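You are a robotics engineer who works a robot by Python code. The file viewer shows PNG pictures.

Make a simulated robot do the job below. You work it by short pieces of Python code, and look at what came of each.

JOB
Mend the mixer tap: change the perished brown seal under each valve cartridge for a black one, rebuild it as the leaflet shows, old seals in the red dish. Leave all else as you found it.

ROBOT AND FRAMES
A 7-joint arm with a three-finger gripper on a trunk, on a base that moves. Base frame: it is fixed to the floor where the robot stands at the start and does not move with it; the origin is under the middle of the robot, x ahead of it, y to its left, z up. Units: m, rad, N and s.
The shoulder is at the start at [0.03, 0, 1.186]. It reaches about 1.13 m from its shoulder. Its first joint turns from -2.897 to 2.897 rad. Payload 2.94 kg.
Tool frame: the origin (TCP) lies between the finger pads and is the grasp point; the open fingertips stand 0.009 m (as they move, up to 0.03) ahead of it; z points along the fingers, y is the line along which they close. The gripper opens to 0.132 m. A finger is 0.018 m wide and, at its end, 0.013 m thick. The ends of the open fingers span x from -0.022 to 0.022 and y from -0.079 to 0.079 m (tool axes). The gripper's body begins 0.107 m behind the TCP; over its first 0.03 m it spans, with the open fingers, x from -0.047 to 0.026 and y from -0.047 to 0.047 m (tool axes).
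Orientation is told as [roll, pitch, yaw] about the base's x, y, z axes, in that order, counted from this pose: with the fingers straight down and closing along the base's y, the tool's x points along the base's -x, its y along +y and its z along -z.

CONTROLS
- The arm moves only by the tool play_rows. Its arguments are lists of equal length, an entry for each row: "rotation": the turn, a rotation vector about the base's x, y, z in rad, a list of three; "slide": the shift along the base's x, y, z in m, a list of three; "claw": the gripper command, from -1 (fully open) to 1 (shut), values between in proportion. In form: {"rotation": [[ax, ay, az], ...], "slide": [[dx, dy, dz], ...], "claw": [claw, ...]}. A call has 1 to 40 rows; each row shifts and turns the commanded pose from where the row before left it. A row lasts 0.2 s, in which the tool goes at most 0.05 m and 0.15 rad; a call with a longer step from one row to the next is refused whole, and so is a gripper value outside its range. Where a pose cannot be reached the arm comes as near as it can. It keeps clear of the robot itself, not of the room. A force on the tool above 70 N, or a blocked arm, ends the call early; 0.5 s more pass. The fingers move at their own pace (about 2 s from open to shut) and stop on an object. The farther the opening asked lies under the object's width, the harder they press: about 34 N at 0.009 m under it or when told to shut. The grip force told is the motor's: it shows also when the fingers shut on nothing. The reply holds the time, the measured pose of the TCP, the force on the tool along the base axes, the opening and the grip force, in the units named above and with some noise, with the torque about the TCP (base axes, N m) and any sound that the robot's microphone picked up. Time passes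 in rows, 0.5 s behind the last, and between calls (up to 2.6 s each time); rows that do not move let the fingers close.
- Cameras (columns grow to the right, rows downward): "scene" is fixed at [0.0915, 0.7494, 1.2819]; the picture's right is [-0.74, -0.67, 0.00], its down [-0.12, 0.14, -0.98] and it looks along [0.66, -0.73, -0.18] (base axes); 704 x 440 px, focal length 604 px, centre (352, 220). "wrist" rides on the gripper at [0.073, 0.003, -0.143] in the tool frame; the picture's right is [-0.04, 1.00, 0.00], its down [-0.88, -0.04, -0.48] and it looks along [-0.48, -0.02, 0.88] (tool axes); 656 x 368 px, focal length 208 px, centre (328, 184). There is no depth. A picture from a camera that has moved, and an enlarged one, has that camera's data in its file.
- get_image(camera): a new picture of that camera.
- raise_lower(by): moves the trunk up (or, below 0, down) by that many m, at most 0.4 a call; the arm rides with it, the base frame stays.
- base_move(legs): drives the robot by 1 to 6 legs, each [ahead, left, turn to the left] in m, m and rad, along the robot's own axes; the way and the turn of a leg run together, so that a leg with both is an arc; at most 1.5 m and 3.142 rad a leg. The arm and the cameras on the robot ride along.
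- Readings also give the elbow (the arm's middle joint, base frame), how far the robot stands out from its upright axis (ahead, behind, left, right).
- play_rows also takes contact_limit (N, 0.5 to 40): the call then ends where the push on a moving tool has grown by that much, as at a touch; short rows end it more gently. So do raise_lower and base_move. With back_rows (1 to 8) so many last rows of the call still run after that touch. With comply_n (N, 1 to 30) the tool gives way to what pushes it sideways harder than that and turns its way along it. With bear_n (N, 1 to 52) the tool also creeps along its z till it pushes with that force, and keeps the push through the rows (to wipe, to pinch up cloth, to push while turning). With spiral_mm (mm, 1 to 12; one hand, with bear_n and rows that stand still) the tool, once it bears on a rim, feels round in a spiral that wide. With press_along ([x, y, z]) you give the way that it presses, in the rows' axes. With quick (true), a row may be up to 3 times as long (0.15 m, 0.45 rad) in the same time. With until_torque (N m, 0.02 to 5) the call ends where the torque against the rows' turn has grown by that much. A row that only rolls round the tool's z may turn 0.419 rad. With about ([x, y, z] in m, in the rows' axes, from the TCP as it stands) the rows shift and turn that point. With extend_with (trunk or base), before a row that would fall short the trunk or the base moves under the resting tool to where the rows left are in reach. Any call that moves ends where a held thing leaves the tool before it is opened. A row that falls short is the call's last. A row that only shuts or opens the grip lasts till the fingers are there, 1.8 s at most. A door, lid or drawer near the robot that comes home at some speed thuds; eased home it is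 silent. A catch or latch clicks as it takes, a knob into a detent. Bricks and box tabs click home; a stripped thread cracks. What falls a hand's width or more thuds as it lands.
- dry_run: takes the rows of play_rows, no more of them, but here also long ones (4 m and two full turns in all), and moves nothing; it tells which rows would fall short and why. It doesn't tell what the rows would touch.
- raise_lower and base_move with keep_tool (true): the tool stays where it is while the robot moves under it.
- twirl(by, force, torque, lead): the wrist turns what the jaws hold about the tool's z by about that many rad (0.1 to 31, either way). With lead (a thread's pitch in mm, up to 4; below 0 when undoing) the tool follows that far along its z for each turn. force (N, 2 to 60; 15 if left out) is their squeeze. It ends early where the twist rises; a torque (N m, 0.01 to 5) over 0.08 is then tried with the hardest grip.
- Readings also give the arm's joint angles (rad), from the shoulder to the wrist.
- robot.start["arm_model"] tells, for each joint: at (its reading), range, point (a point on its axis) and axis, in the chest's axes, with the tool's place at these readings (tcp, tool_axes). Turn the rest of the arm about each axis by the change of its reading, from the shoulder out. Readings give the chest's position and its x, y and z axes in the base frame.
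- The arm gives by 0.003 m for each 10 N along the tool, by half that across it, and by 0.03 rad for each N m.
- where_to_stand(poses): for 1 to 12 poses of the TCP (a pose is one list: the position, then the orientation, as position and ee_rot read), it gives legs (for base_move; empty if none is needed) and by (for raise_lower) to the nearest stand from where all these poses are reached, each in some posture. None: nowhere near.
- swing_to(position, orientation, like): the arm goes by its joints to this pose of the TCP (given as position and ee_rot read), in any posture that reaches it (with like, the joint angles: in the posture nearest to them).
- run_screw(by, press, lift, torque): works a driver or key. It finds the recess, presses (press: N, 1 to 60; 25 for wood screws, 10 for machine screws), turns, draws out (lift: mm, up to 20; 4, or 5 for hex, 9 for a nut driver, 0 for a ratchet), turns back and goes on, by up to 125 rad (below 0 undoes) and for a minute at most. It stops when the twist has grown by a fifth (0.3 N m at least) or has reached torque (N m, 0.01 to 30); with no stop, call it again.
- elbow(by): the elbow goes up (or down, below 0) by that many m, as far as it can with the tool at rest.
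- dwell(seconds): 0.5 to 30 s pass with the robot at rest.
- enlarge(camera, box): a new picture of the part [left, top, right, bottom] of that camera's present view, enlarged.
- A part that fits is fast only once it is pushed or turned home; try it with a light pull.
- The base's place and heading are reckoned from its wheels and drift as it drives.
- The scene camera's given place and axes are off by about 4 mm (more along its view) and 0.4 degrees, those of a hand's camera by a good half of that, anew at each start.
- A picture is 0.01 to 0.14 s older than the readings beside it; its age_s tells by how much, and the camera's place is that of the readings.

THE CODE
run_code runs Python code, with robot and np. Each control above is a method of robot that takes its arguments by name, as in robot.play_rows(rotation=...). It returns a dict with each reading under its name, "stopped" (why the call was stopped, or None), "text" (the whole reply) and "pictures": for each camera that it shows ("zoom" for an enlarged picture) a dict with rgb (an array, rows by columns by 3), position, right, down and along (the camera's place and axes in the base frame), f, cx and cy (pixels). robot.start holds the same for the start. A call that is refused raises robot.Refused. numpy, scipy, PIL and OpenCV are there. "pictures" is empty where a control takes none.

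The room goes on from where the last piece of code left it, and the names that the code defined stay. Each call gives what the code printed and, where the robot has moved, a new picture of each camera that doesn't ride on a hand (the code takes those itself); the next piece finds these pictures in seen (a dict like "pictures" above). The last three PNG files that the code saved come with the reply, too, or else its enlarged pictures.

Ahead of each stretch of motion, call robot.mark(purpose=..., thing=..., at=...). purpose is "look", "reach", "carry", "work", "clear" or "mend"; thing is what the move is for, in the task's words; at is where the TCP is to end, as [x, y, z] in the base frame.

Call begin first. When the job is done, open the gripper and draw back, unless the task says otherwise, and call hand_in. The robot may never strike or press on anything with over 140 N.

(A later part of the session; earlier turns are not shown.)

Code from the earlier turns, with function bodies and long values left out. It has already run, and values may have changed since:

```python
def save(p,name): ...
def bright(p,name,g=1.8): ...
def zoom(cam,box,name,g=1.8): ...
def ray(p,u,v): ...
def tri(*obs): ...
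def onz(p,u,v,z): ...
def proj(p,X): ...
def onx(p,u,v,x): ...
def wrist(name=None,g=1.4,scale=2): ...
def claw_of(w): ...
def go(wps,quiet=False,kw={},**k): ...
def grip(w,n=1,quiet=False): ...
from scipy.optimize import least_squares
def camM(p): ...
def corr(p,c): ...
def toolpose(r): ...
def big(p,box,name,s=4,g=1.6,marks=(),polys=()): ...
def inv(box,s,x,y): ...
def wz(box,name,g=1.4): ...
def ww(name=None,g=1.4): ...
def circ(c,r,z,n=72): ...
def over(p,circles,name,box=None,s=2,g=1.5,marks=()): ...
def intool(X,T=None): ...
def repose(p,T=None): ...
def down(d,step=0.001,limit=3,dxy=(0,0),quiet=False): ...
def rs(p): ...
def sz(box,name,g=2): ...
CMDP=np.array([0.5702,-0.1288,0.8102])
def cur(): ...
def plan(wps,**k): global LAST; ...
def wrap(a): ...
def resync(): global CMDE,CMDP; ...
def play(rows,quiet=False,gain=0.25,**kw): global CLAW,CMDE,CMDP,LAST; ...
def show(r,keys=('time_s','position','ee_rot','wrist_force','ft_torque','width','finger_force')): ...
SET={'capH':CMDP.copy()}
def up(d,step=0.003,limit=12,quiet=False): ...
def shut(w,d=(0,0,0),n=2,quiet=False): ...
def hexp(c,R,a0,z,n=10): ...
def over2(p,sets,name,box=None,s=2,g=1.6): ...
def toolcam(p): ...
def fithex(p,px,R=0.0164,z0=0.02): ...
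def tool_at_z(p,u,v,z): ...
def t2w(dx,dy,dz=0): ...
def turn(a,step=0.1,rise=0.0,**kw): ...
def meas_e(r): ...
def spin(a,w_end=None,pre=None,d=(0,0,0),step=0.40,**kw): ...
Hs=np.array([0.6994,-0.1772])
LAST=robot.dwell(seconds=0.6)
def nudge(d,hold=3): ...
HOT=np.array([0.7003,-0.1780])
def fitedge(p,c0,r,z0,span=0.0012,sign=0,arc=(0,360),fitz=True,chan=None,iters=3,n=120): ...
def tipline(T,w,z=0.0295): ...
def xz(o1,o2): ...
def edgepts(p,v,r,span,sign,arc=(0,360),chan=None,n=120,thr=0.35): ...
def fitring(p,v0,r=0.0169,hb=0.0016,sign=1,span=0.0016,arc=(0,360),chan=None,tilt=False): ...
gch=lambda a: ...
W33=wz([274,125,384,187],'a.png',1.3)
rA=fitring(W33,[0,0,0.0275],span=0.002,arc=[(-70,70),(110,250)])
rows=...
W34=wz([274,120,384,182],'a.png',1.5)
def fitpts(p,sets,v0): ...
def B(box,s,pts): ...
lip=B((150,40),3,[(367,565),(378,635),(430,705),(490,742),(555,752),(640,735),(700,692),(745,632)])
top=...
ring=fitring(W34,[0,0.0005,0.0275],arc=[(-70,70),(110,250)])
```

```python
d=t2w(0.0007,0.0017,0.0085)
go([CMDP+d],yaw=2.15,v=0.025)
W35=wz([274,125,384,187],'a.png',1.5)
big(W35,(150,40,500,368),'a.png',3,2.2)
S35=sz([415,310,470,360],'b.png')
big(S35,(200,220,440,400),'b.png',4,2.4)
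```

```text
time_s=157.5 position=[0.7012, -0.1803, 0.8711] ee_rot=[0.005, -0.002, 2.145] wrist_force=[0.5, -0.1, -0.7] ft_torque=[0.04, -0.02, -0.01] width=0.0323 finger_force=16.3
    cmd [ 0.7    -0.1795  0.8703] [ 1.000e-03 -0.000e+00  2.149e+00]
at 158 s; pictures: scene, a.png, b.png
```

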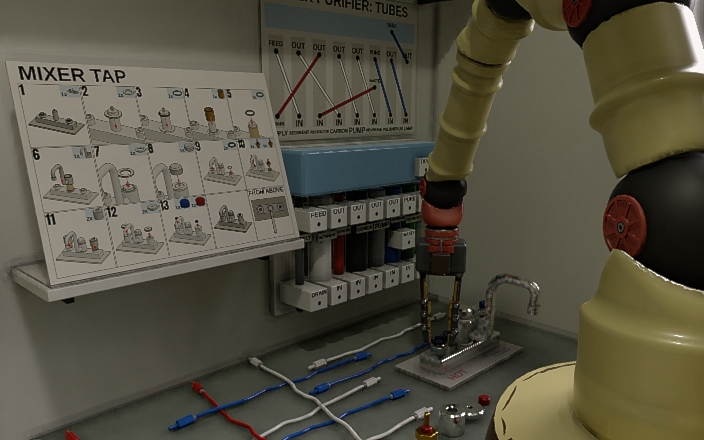

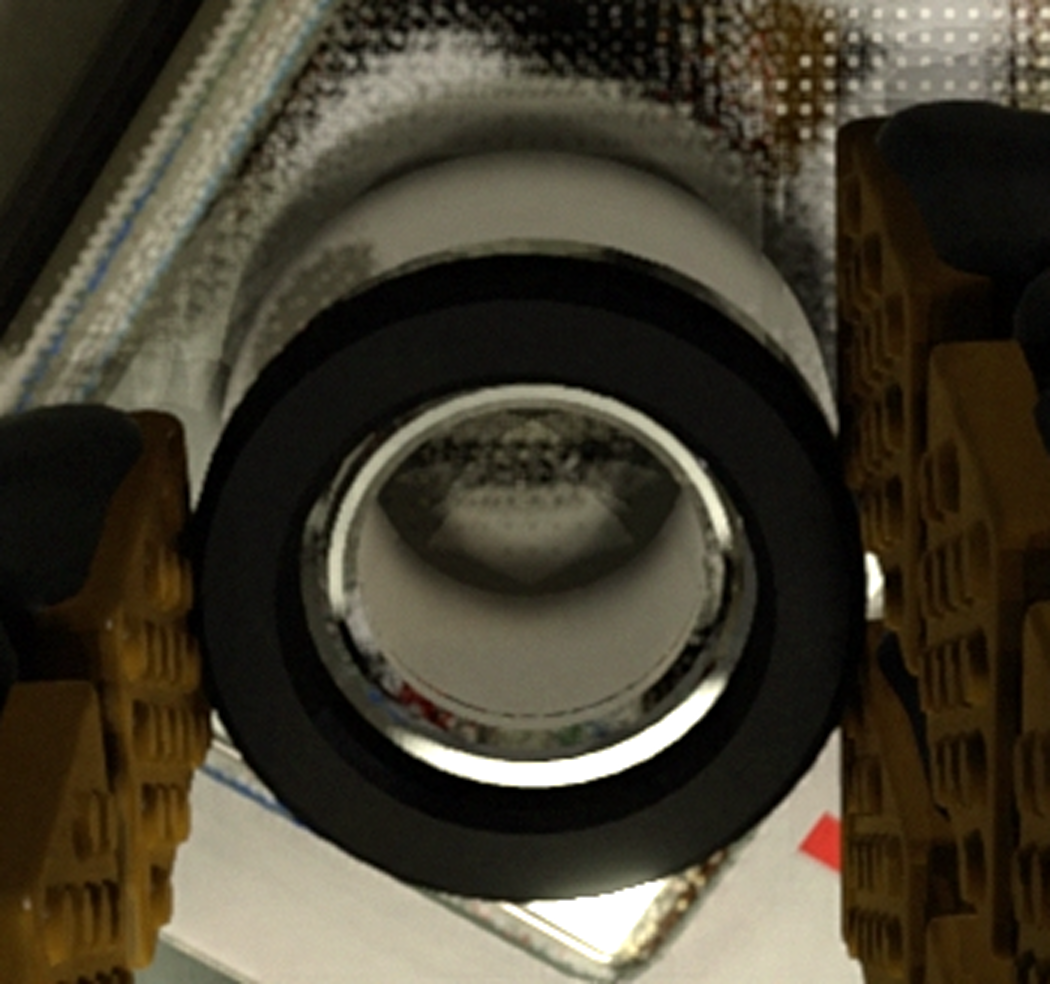

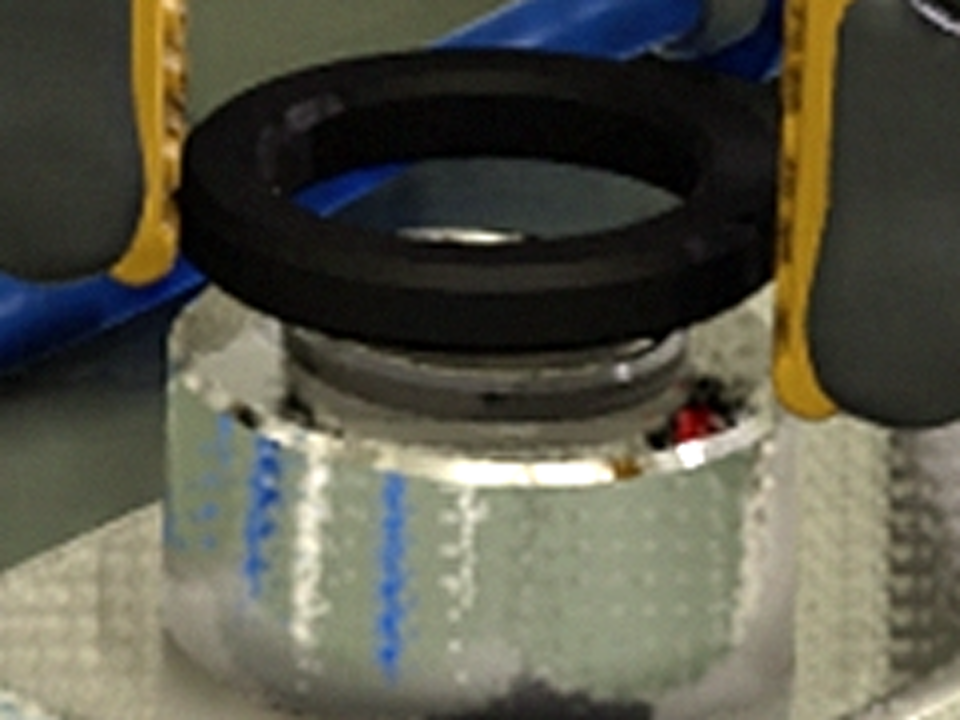

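```python
lip=B((150,40),3,[(328,570),(735,570),(531,383),(531,760),(420,412),(650,416),(420,729),(650,728)])
v,e=fitpts(W35,[(lip,0.0104,0)],[0,0,0.033]); print(v,e)
print(fitedge(W35,v[:2],0.0104,v[2],span=0.0005,sign=-1,arc=(-95,95)))
d=t2w(*(np.clip(v[:2]-np.array([-0.0002,0.0005]),-0.001,0.001)*0.6)); print(d)
down(0.011,step=0.0008,limit=3,dxy=d[:2])
W36=wz([274,125,384,187],'a.png',1.5)
big(W36,(150,40,500,368),'a.png',3,2.2)
S36=sz([415,310,470,360],'b.png')
big(S36,(200,220,440,400),'b.png',4,2.4)
```

```text
[-0.00092  0.00075  0.03128] 0.12
(array([-0.00153,  0.00073,  0.03262]), 115, 0.029)
[-3.60588770e-04  2.81242128e-04  1.61399480e-06]
time_s=159.4 position=[0.7004, -0.1792, 0.8667] ee_rot=[0.005, -0.002, 2.143] wrist_force=[-0.1, 0.6, 0.8] ft_torque=[0.04, 0.01, 0.0] width=0.0323 finger_force=16.1
    ["stopped in row 7: the force on the tool changed by as much as was asked; the commanded pose now lies on the row's line, as far along as the tool got"]
    cmd [ 0.6996 -0.1792  0.8667] [ 1.000e-03 -0.000e+00  2.149e+00]
at 159 s; pictures: scene, a.png, b.png
```

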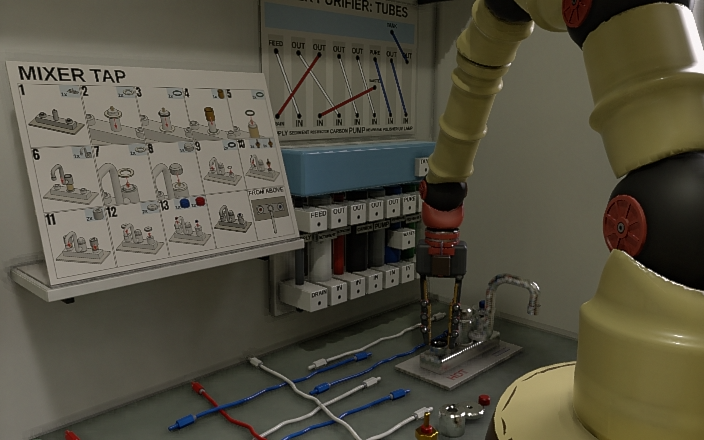

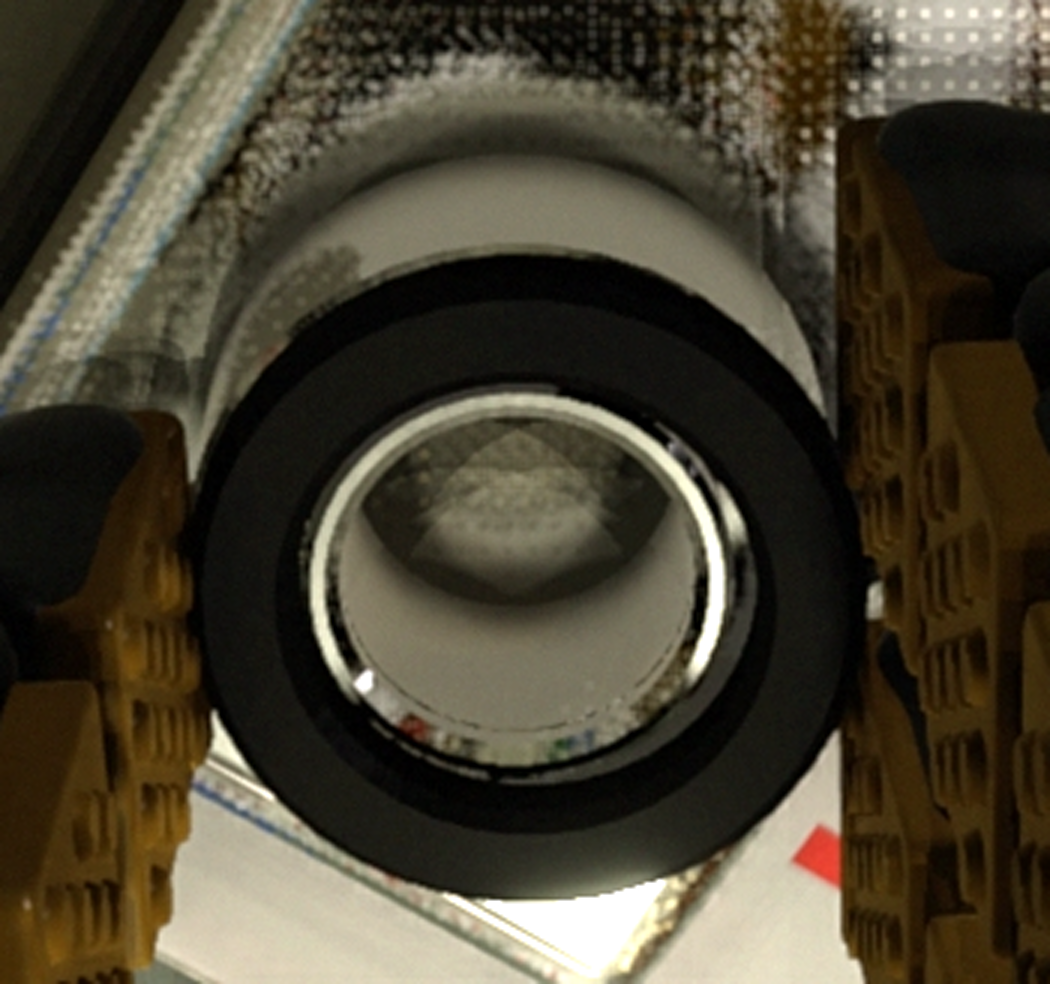

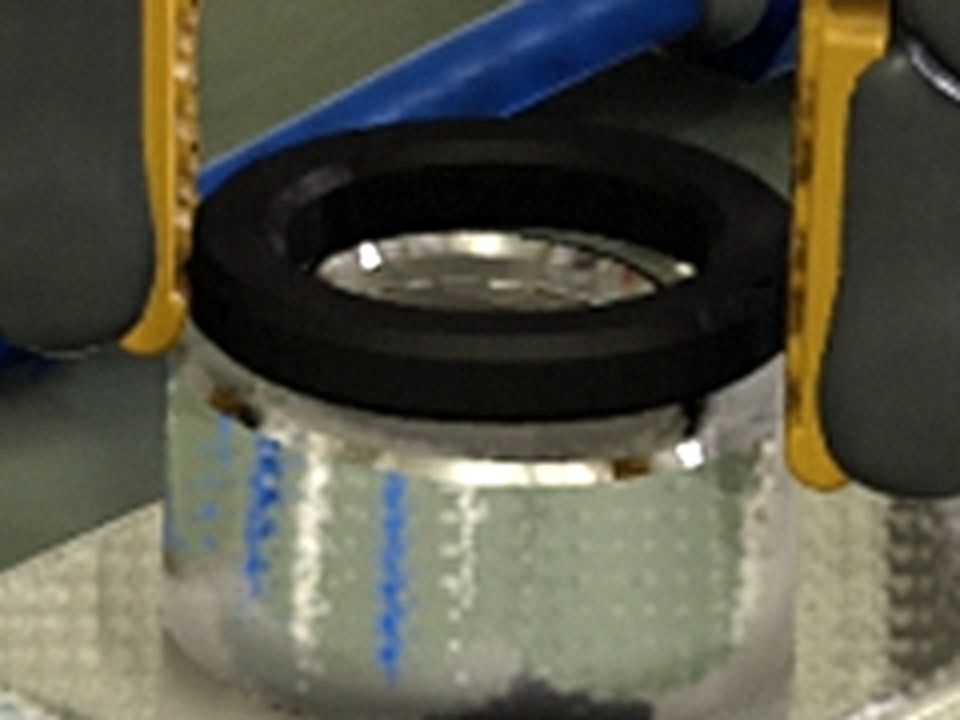

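```python
d=t2w(-0.0002,-0.0008)
down(0.005,step=0.0006,limit=3,dxy=d[:2])
W37=wz([274,125,384,187],'a.png',1.5)
big(W37,(150,40,500,368),'a.png',3,2.2)
S37=sz([415,310,470,360],'b.png')
big(S37,(200,220,440,400),'b.png',4,2.4)
```

```text
time_s=161.0 position=[0.7003, -0.1782, 0.8659] ee_rot=[0.005, -0.002, 2.145] wrist_force=[0.7, -0.7, 0.0] ft_torque=[0.01, -0.02, 0.01] width=0.0323 finger_force=15.5
    ["stopped in row 5: the force on the tool changed by as much as was asked; the commanded pose now lies on the row's line, as far along as the tool got"]
    cmd [ 0.7002 -0.1786  0.8659] [ 1.000e-03 -0.000e+00  2.149e+00]
at 161 s; pictures: scene, a.png, b.png
```

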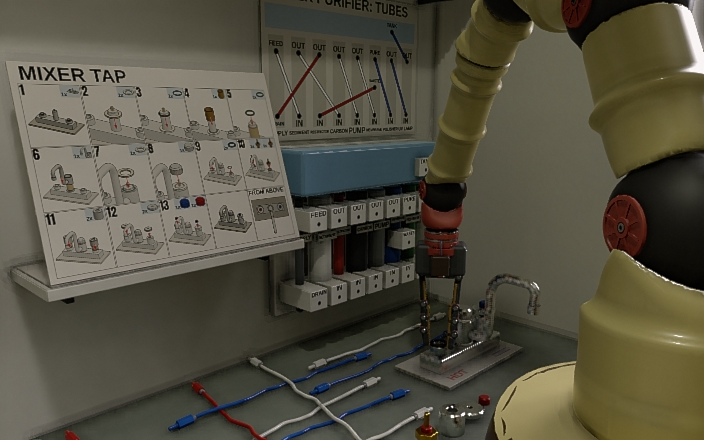

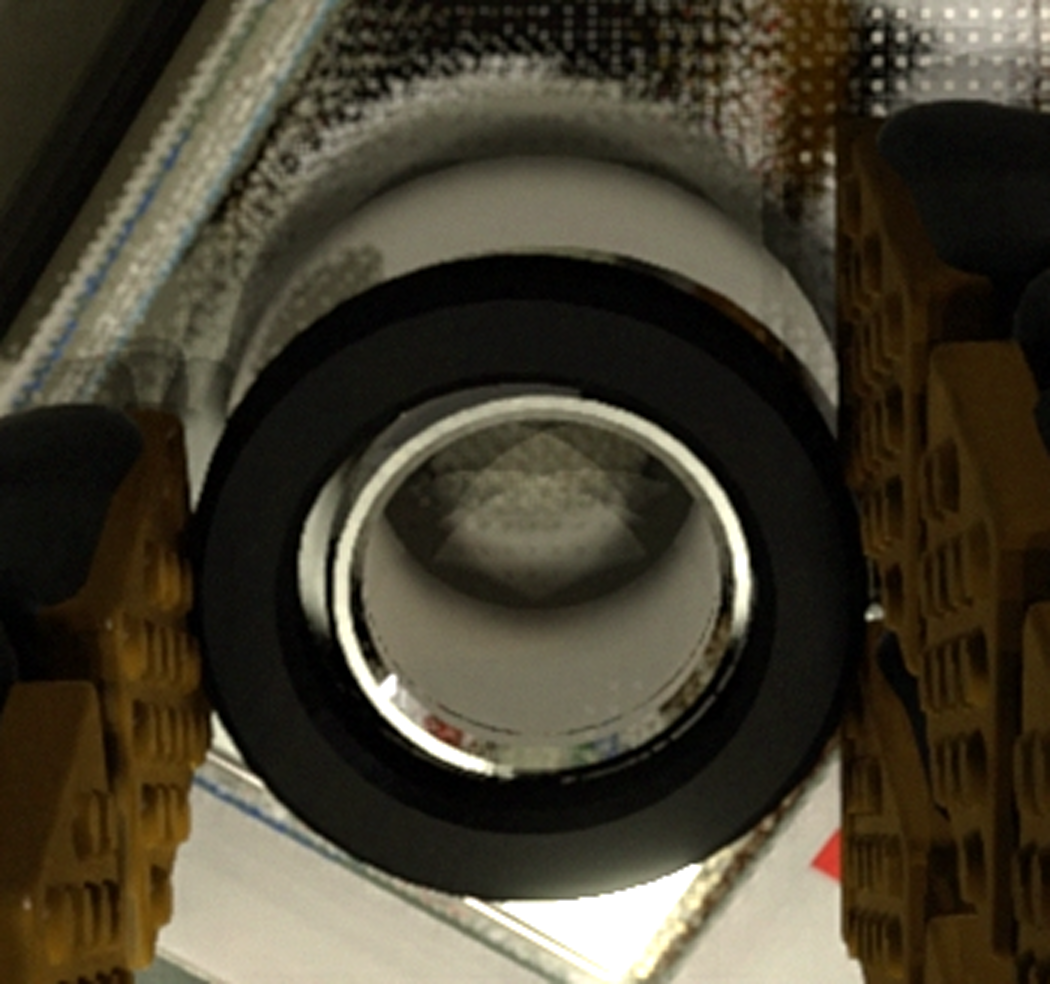

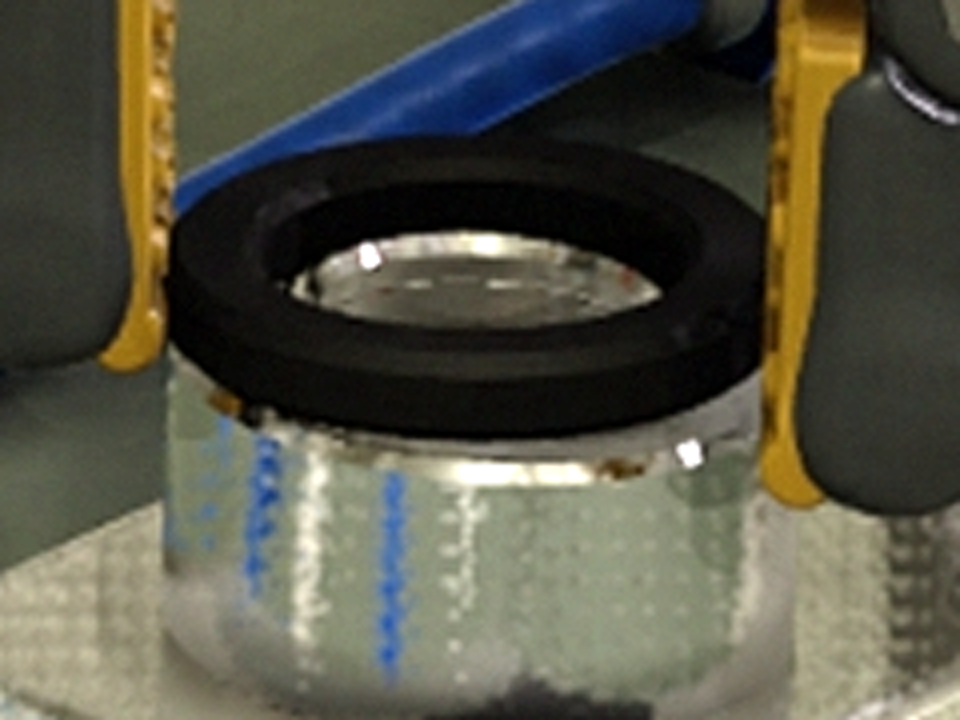

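```python
robot.mark(purpose='clear',thing='black seal on the hot seat',at=[*CMDP[:2],0.91])
grip(0.044)
W38=wz([274,125,384,187],'a.png',1.5)
big(W38,(150,40,500,368),'a.png',3,2.2)
S38=sz([415,310,470,360],'b.png')
big(S38,(200,220,440,400),'b.png',4,2.4)
print(fitring(W38,[0,0.0005,0.028],tilt=True),fitedge(W38,[0,0.001],0.0104,0.028,span=0.0008,sign=-1))
```

```text
time_s=161.7 position=[0.6998, -0.178, 0.8661] ee_rot=[0.006, -0.005, 2.152] wrist_force=[0.4, 0.3, 0.0] ft_torque=[-0.02, 0.0, 0.01] width=0.0437 finger_force=0.2
    ['mean force: [-0.1, 0.2, 0.08]']
    cmd [ 0.7001 -0.1785  0.866 ] [ 2.00e-03 -2.00e-03  2.15e+00]
(array([-0.00047,  0.00111,  0.02856,  0.00824, -0.00519]), 120, 0.04) (array([0.00038, 0.00093, 0.02737]), 120, 0.024)
at 162 s; pictures: scene, a.png, b.png
```

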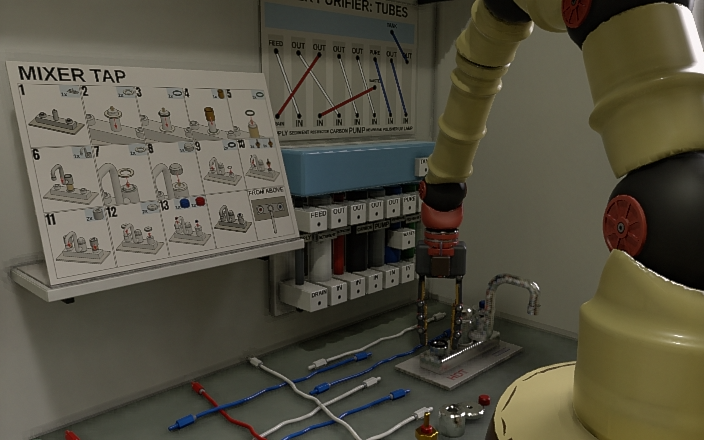

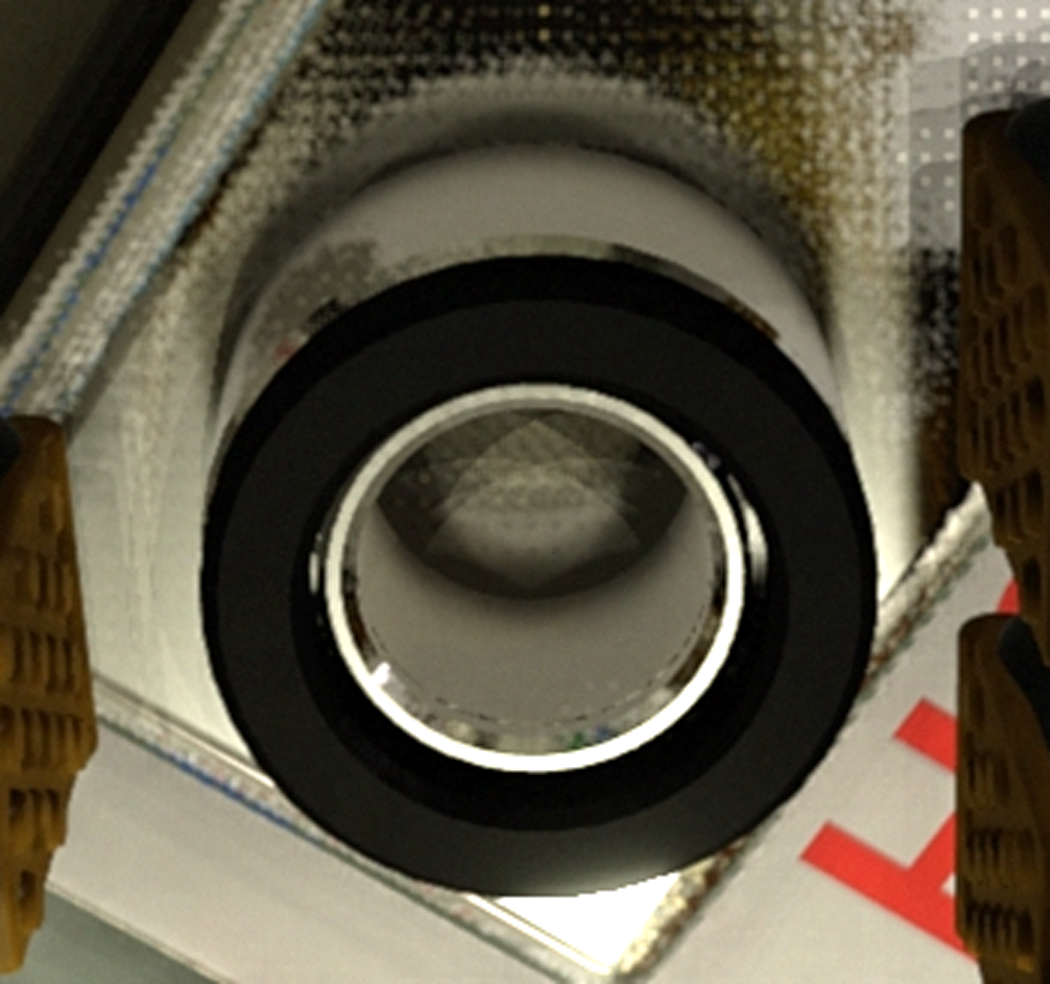

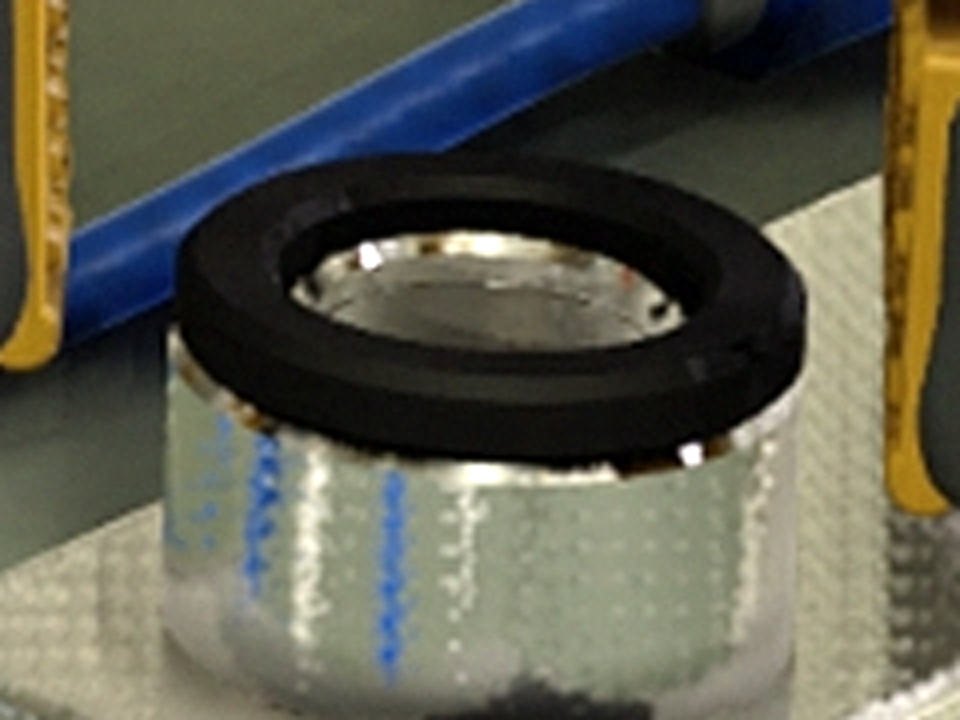

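```python
c=SET['cartH']
robot.mark(purpose='reach',thing='hot valve cartridge',at=c.tolist())
go([[*CMDP[:2],0.915],[*c[:2],0.915],[*c[:2],c[2]-0.0005]],yaw=np.pi/2,yaw_span=(0.1,0.7),v=0.18,rnd=0.028)
W39=wz([274,125,384,187],'a.png')
big(W39,(130,30,530,368),'a.png',3,1.4)
```

```text
time_s=164.9 position=[0.5618, 0.0548, 0.8317] ee_rot=[-0.002, 0.005, 1.569] wrist_force=[0.4, 0.3, 0.2] ft_torque=[0.0, 0.0, 0.01] width=0.0437 finger_force=0.1
    cmd [0.5617 0.0548 0.8308] [-0.00e+00  1.00e-03  1.57e+00]
at 165 s; pictures: scene, a.png
```

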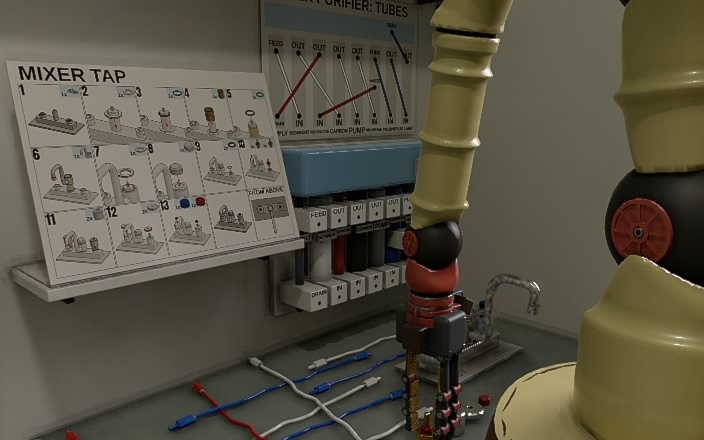

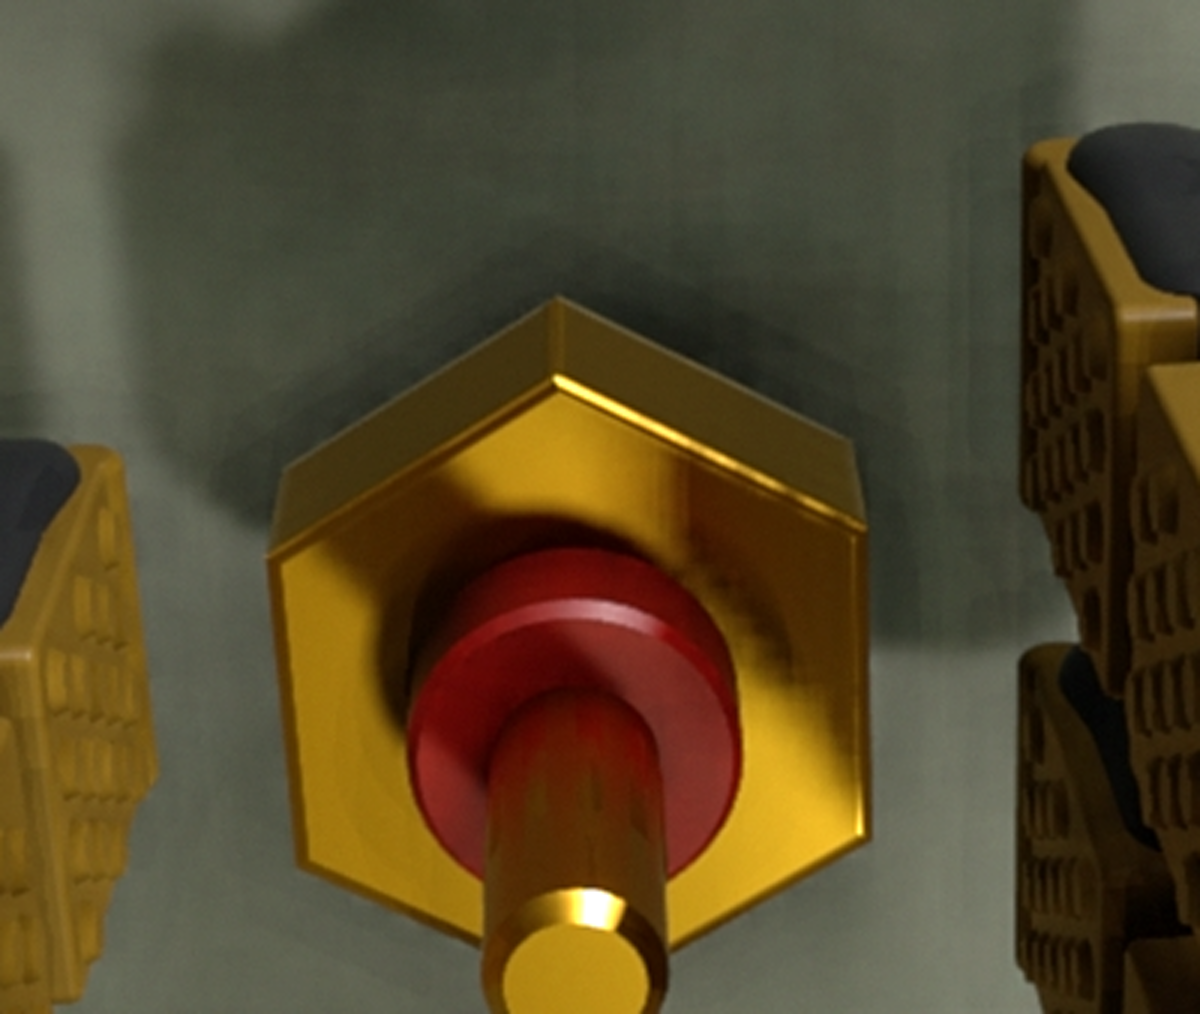

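```python
v,e=fithex(W39,[np.array([130+x/3,30+y/3]) for x,y in [(557,376),(866,525),(871,840),(298,865),(267,555)]]); print(v,e)
shut(0.021,t2w(v[0]*0.8,v[1]*0.8,0))
robot.mark(purpose='carry',thing='hot valve cartridge',at=[*HOT,0.877])
go([[*CMDP[:2],0.915],[*HOT,0.925],[*HOT,0.902]],yaw=2.2,yaw_span=(0.2,0.85),v=0.18,rnd=0.028)
W40=wz([274,115,384,177],'a.png')
big(W40,(150,30,500,368),'a.png',3,2.0)
S40=sz([415,300,470,360],'b.png')
```

```text
[-0.0011 -0.0001  0.0203 -0.0085] 0.75
time_s=166.2 position=[0.5615, 0.0558, 0.8305] ee_rot=[-0.002, 0.005, 1.569] wrist_force=[-0.1, 0.1, 0.4] ft_torque=[0.01, 0.03, 0.02] width=0.0289 finger_force=24.4
    ['mean force: [-0.13, -0.39, 0.29]']
    cmd [0.5618 0.0557 0.8308] [-1.00e-03  1.00e-03  1.57e+00]
time_s=169.4 position=[0.6999, -0.1791, 0.9042] ee_rot=[-0.004, -0.001, 2.2] wrist_force=[0.4, -0.5, -0.7] ft_torque=[0.04, 0.01, -0.01] width=0.0289 finger_force=24.8
    cmd [ 0.7002 -0.1783  0.9026] [-1.0e-03 -0.0e+00  2.2e+00]
at 169 s; pictures: scene, a.png, b.png
```

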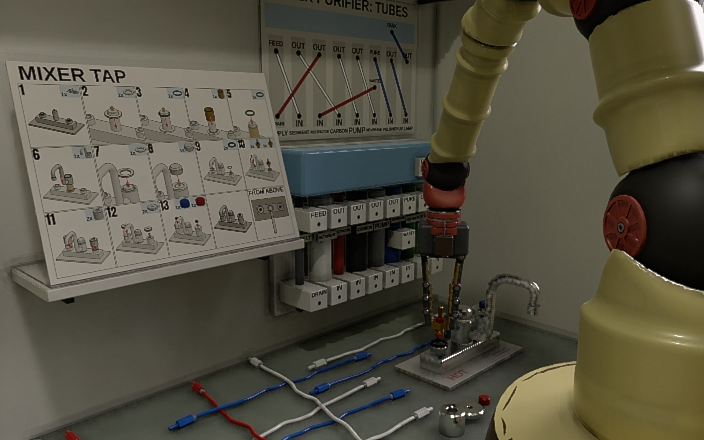

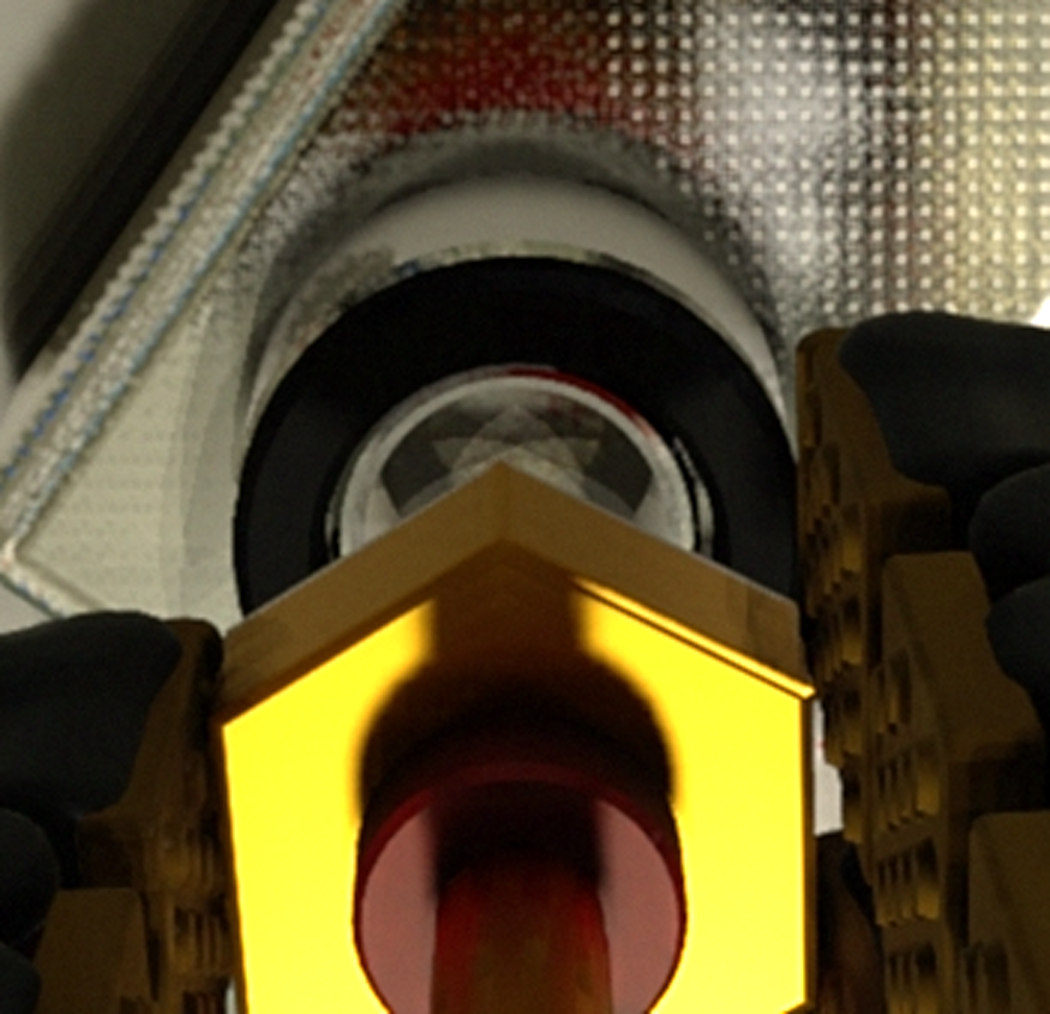

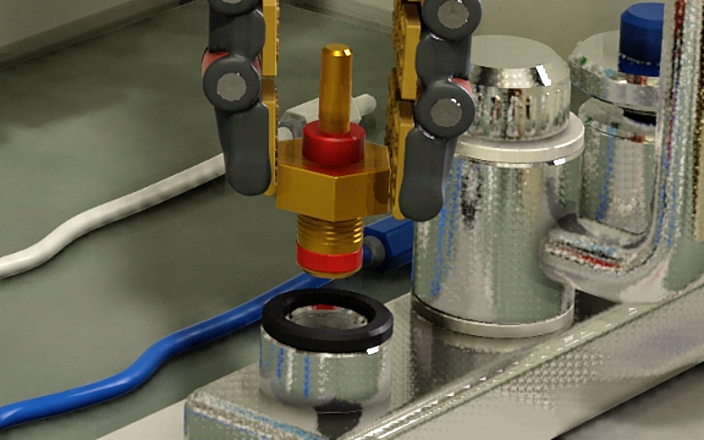

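```python
lip=B((150,30),3,[(340,540),(365,450),(430,392),(517,373),(600,390),(665,445),(694,530)])
print(fitpts(W40,[(lip,0.0104,0)],[0,0,0.066]))
print('ring',fitring(W40,[0,0,0.066],arc=(-85,60)))
print('hex',fithex(W40,[np.array(u) for u in B((150,30),3,[(502,540),(813,690),(812,1003),(220,722)])]))
for z in (0.064,0.0655,0.067):
    q=toolcam(W40); P=np.array([onz(q,*u,z) for u in lip]); s=least_squares(lambda c:(np.hypot(P[:,0]-c[0],P[:,1]-c[1])-0.0104)*1e3,[0,0],x_scale=1e-3); print(z,s.x.round(5))
over2(S40,[hexp(Hs,0.0165,2.2+np.pi,0.9042-0.0200),circ(Hs,0.0168,0.837),circ(Hs,0.0085,0.9042-0.0485)],'a.png',box=(240,110,420,370),s=4,g=2.4)
```

```text
(array([3.500e-04, 4.000e-05, 6.412e-02]), np.float64(0.13))
ring (array([-0.00041,  0.0002 ,  0.0658 ,  0.     ,  0.     ]), 48, 0.048)
hex (array([-0.0012,  0.0002,  0.0223, -0.0069]), np.float64(1.07))
0.064 [3.4e-04 2.0e-05]
0.0655 [-4.e-05  2.e-05]
0.067 [-5.e-04 -2.e-05]
at 169 s; pictures: a.png
```

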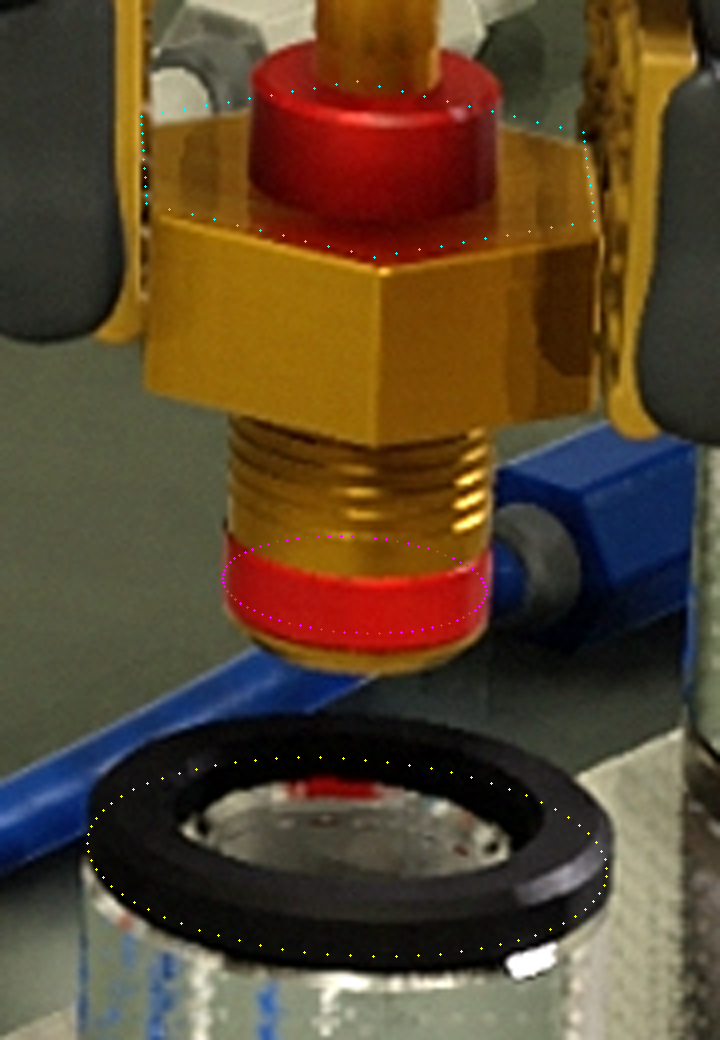

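```python
d=t2w(0.0005,-0.0002)
down(0.032,step=0.0016,limit=5,dxy=d[:2])
S41=sz([415,300,470,360],'b.png')
```

```text
time_s=172.3 position=[0.7009, -0.179, 0.8875] ee_rot=[-0.004, 0.0, 2.2] wrist_force=[0.1, -0.8, 1.2] ft_torque=[-0.08, -0.01, 0.04] width=0.0289 finger_force=24.8
    ["stopped in row 12: the force on the tool changed by as much as was asked; the commanded pose now lies on the row's line, as far along as the tool got"]
    cmd [ 0.7007 -0.1786  0.8875] [-1.0e-03 -0.0e+00  2.2e+00]
at 172 s; pictures: scene, b.png
```

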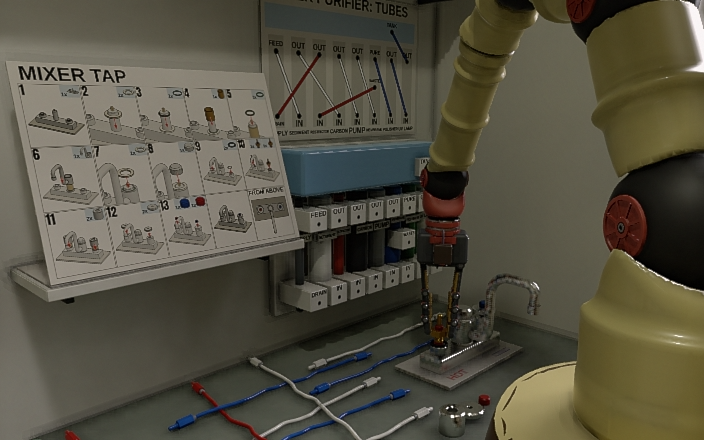

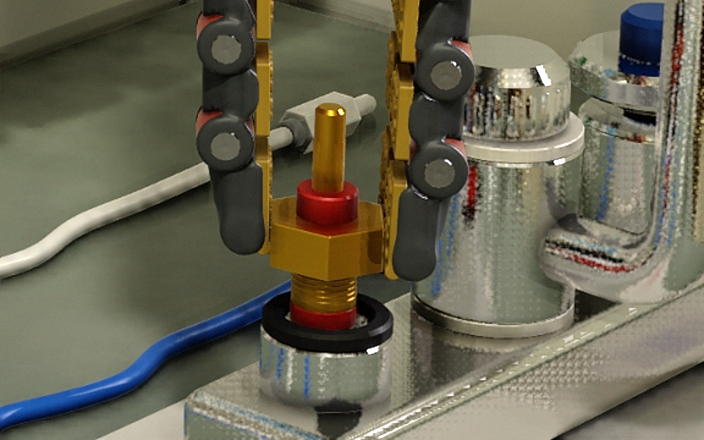

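```python
down(0.016,step=0.0013,limit=6,dxy=(-0.0002,-0.0007))
S42=sz([415,300,470,360],'b.png')
```

```text
time_s=174.6 position=[0.7001, -0.1803, 0.8777] ee_rot=[-0.002, -0.001, 2.2] wrist_force=[-1.6, -0.1, -0.3] ft_torque=[-0.03, 0.03, 0.03] width=0.0289 finger_force=24.7
    ["stopped in row 9: the force on the tool changed by as much as was asked; the commanded pose now lies on the row's line, as far along as the tool got"]
    cmd [ 0.7005 -0.1793  0.8777] [-1.0e-03 -0.0e+00  2.2e+00]
at 175 s; pictures: scene, b.png
```

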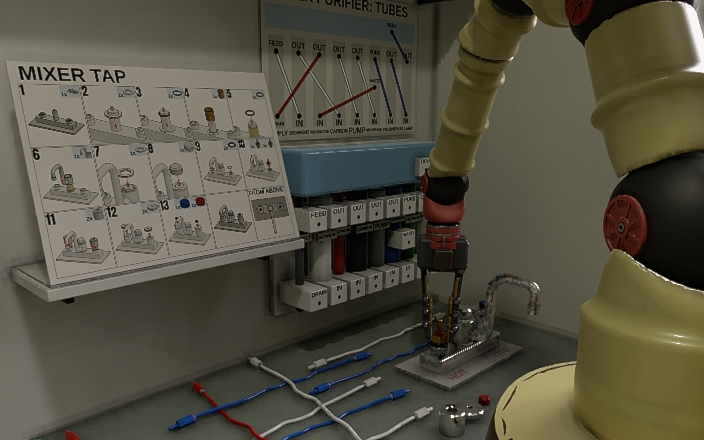

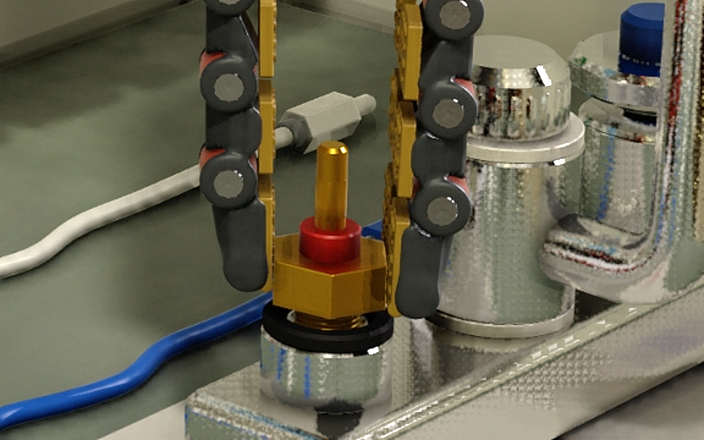

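```python
robot.mark(purpose='work',thing='hot valve cartridge (screw in)',at=[*HOT,0.873])
print(proj(S42,[*Hs,0.8815]),proj(S42,[*Hs,0.886]))
spin(-5*np.pi/3,step=0.3,bear_n=4,until_torque=0.5)
S43=sz([415,300,470,360],'b.png')
print(LAST['joint angles'])
```

```text
[331.24412286 161.89408539] [331.70830663 145.37671876]
time_s=178.8 position=[0.6994, -0.1785, 0.8767] ee_rot=[-0.005, 0.001, -3.037] wrist_force=[0.6, 1.5, 1.7] ft_torque=[-0.01, -0.01, 0.01] width=0.0289 finger_force=25.1
    cmd [ 0.7005 -0.1793  0.8767] [-1.000e-03  1.000e-03 -3.037e+00]
[0.892, 0.473, 0.604, 1.428, 0.01, 0.637, 2.391]
at 179 s; pictures: scene, b.png
```

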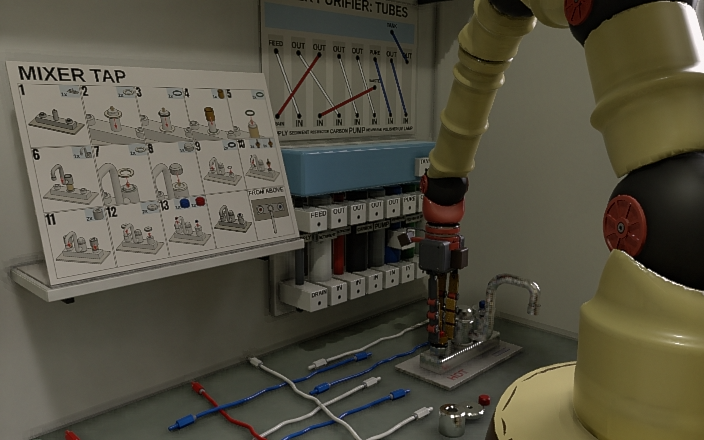

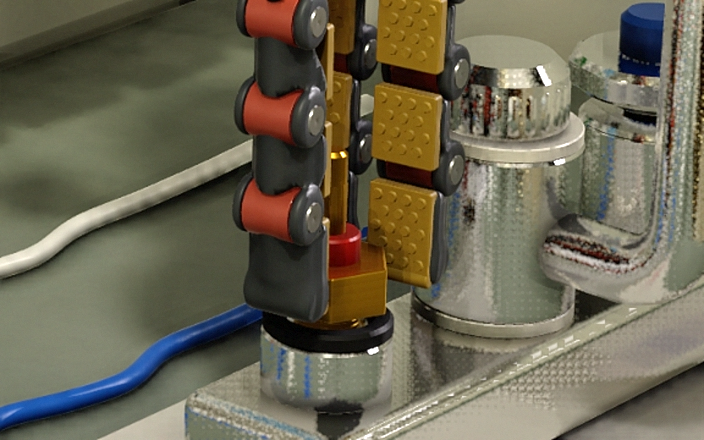

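```python
CMDP[:2]=[0.7003,-0.1791]
spin(5*np.pi/3,pre=0.040)
W44=wz([274,125,384,187],'a.png')
big(W44,(130,30,530,368),'a.png',3,1.4)
S44=sz([415,300,470,360],'b.png')
```

```text
time_s=183.0 position=[0.7005, -0.1786, 0.8765] ee_rot=[-0.003, -0.005, 2.2] wrist_force=[-0.5, -0.4, 0.4] ft_torque=[-0.01, -0.02, 0.03] width=0.0401 finger_force=0.0
    cmd [ 0.7003 -0.1791  0.8767] [-1.000e-03 -0.000e+00  2.199e+00]
at 183 s; pictures: scene, a.png, b.png
```

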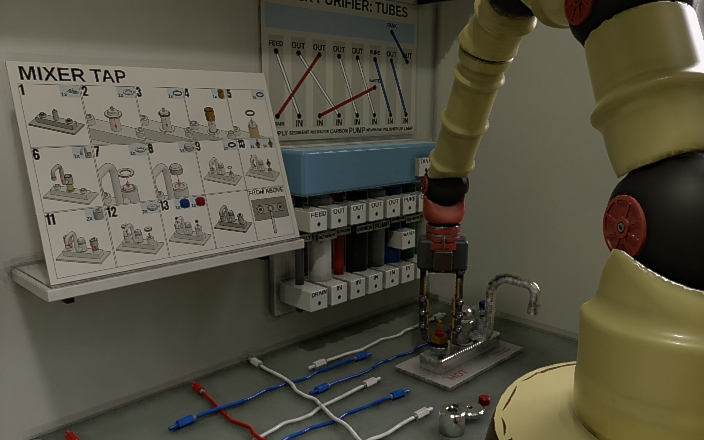

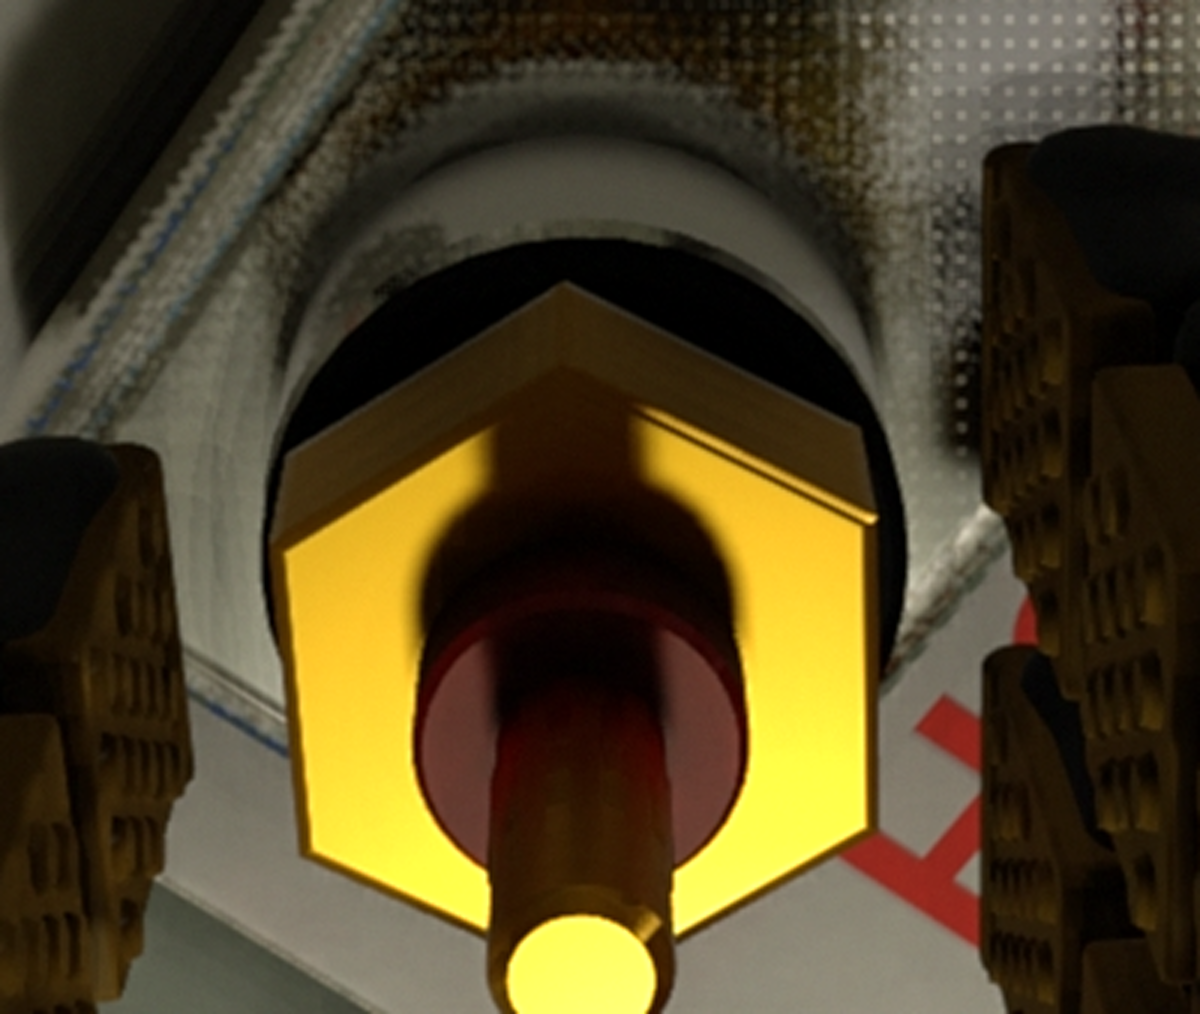

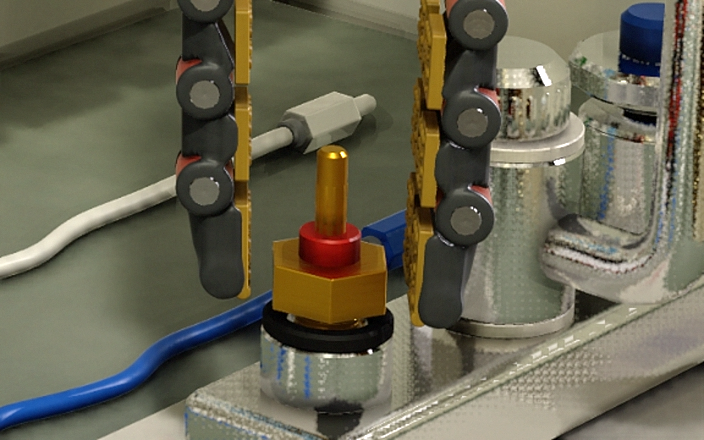

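```python
def stroke(a,step=0.3,tq=0.5):
    grip(0.020,quiet=True)
    r=spin(a,step=step,bear_n=3,until_torque=tq); return r
r=stroke(-5*np.pi/3)
if not r['stopped']:
    spin(5*np.pi/3,pre=0.040)
    S45=sz([415,300,470,360],'a.png')
    r=stroke(-5*np.pi/3)
S46=sz([415,300,470,360],'b.png')
```

```text
time_s=188.3 position=[0.6999, -0.1784, 0.8745] ee_rot=[-0.003, 0.005, -3.04] wrist_force=[0.3, 3.2, 0.5] ft_torque=[0.0, -0.06, 0.02] width=0.0288 finger_force=27.0
    cmd [ 0.6999 -0.179   0.8745] [-2.00e-03 -0.00e+00 -3.04e+00]
time_s=192.7 position=[0.7016, -0.1786, 0.8748] ee_rot=[-0.003, -0.002, 2.199] wrist_force=[-0.4, 0.3, -0.3] ft_torque=[-0.01, 0.04, -0.03] width=0.04 finger_force=0.1
    cmd [ 0.6999 -0.179   0.8745] [-1.000e-03 -2.000e-03  2.196e+00]
time_s=198.2 position=[0.6997, -0.1787, 0.874] ee_rot=[-0.001, 0.003, -3.037] wrist_force=[-3.5, 1.1, 3.4] ft_torque=[-0.03, 0.0, 0.0] width=0.0288 finger_force=27.2
    cmd [ 0.6998 -0.179   0.874 ] [-2.000e-03 -0.000e+00 -3.037e+00]
at 198 s; pictures: scene, a.png, b.png
```

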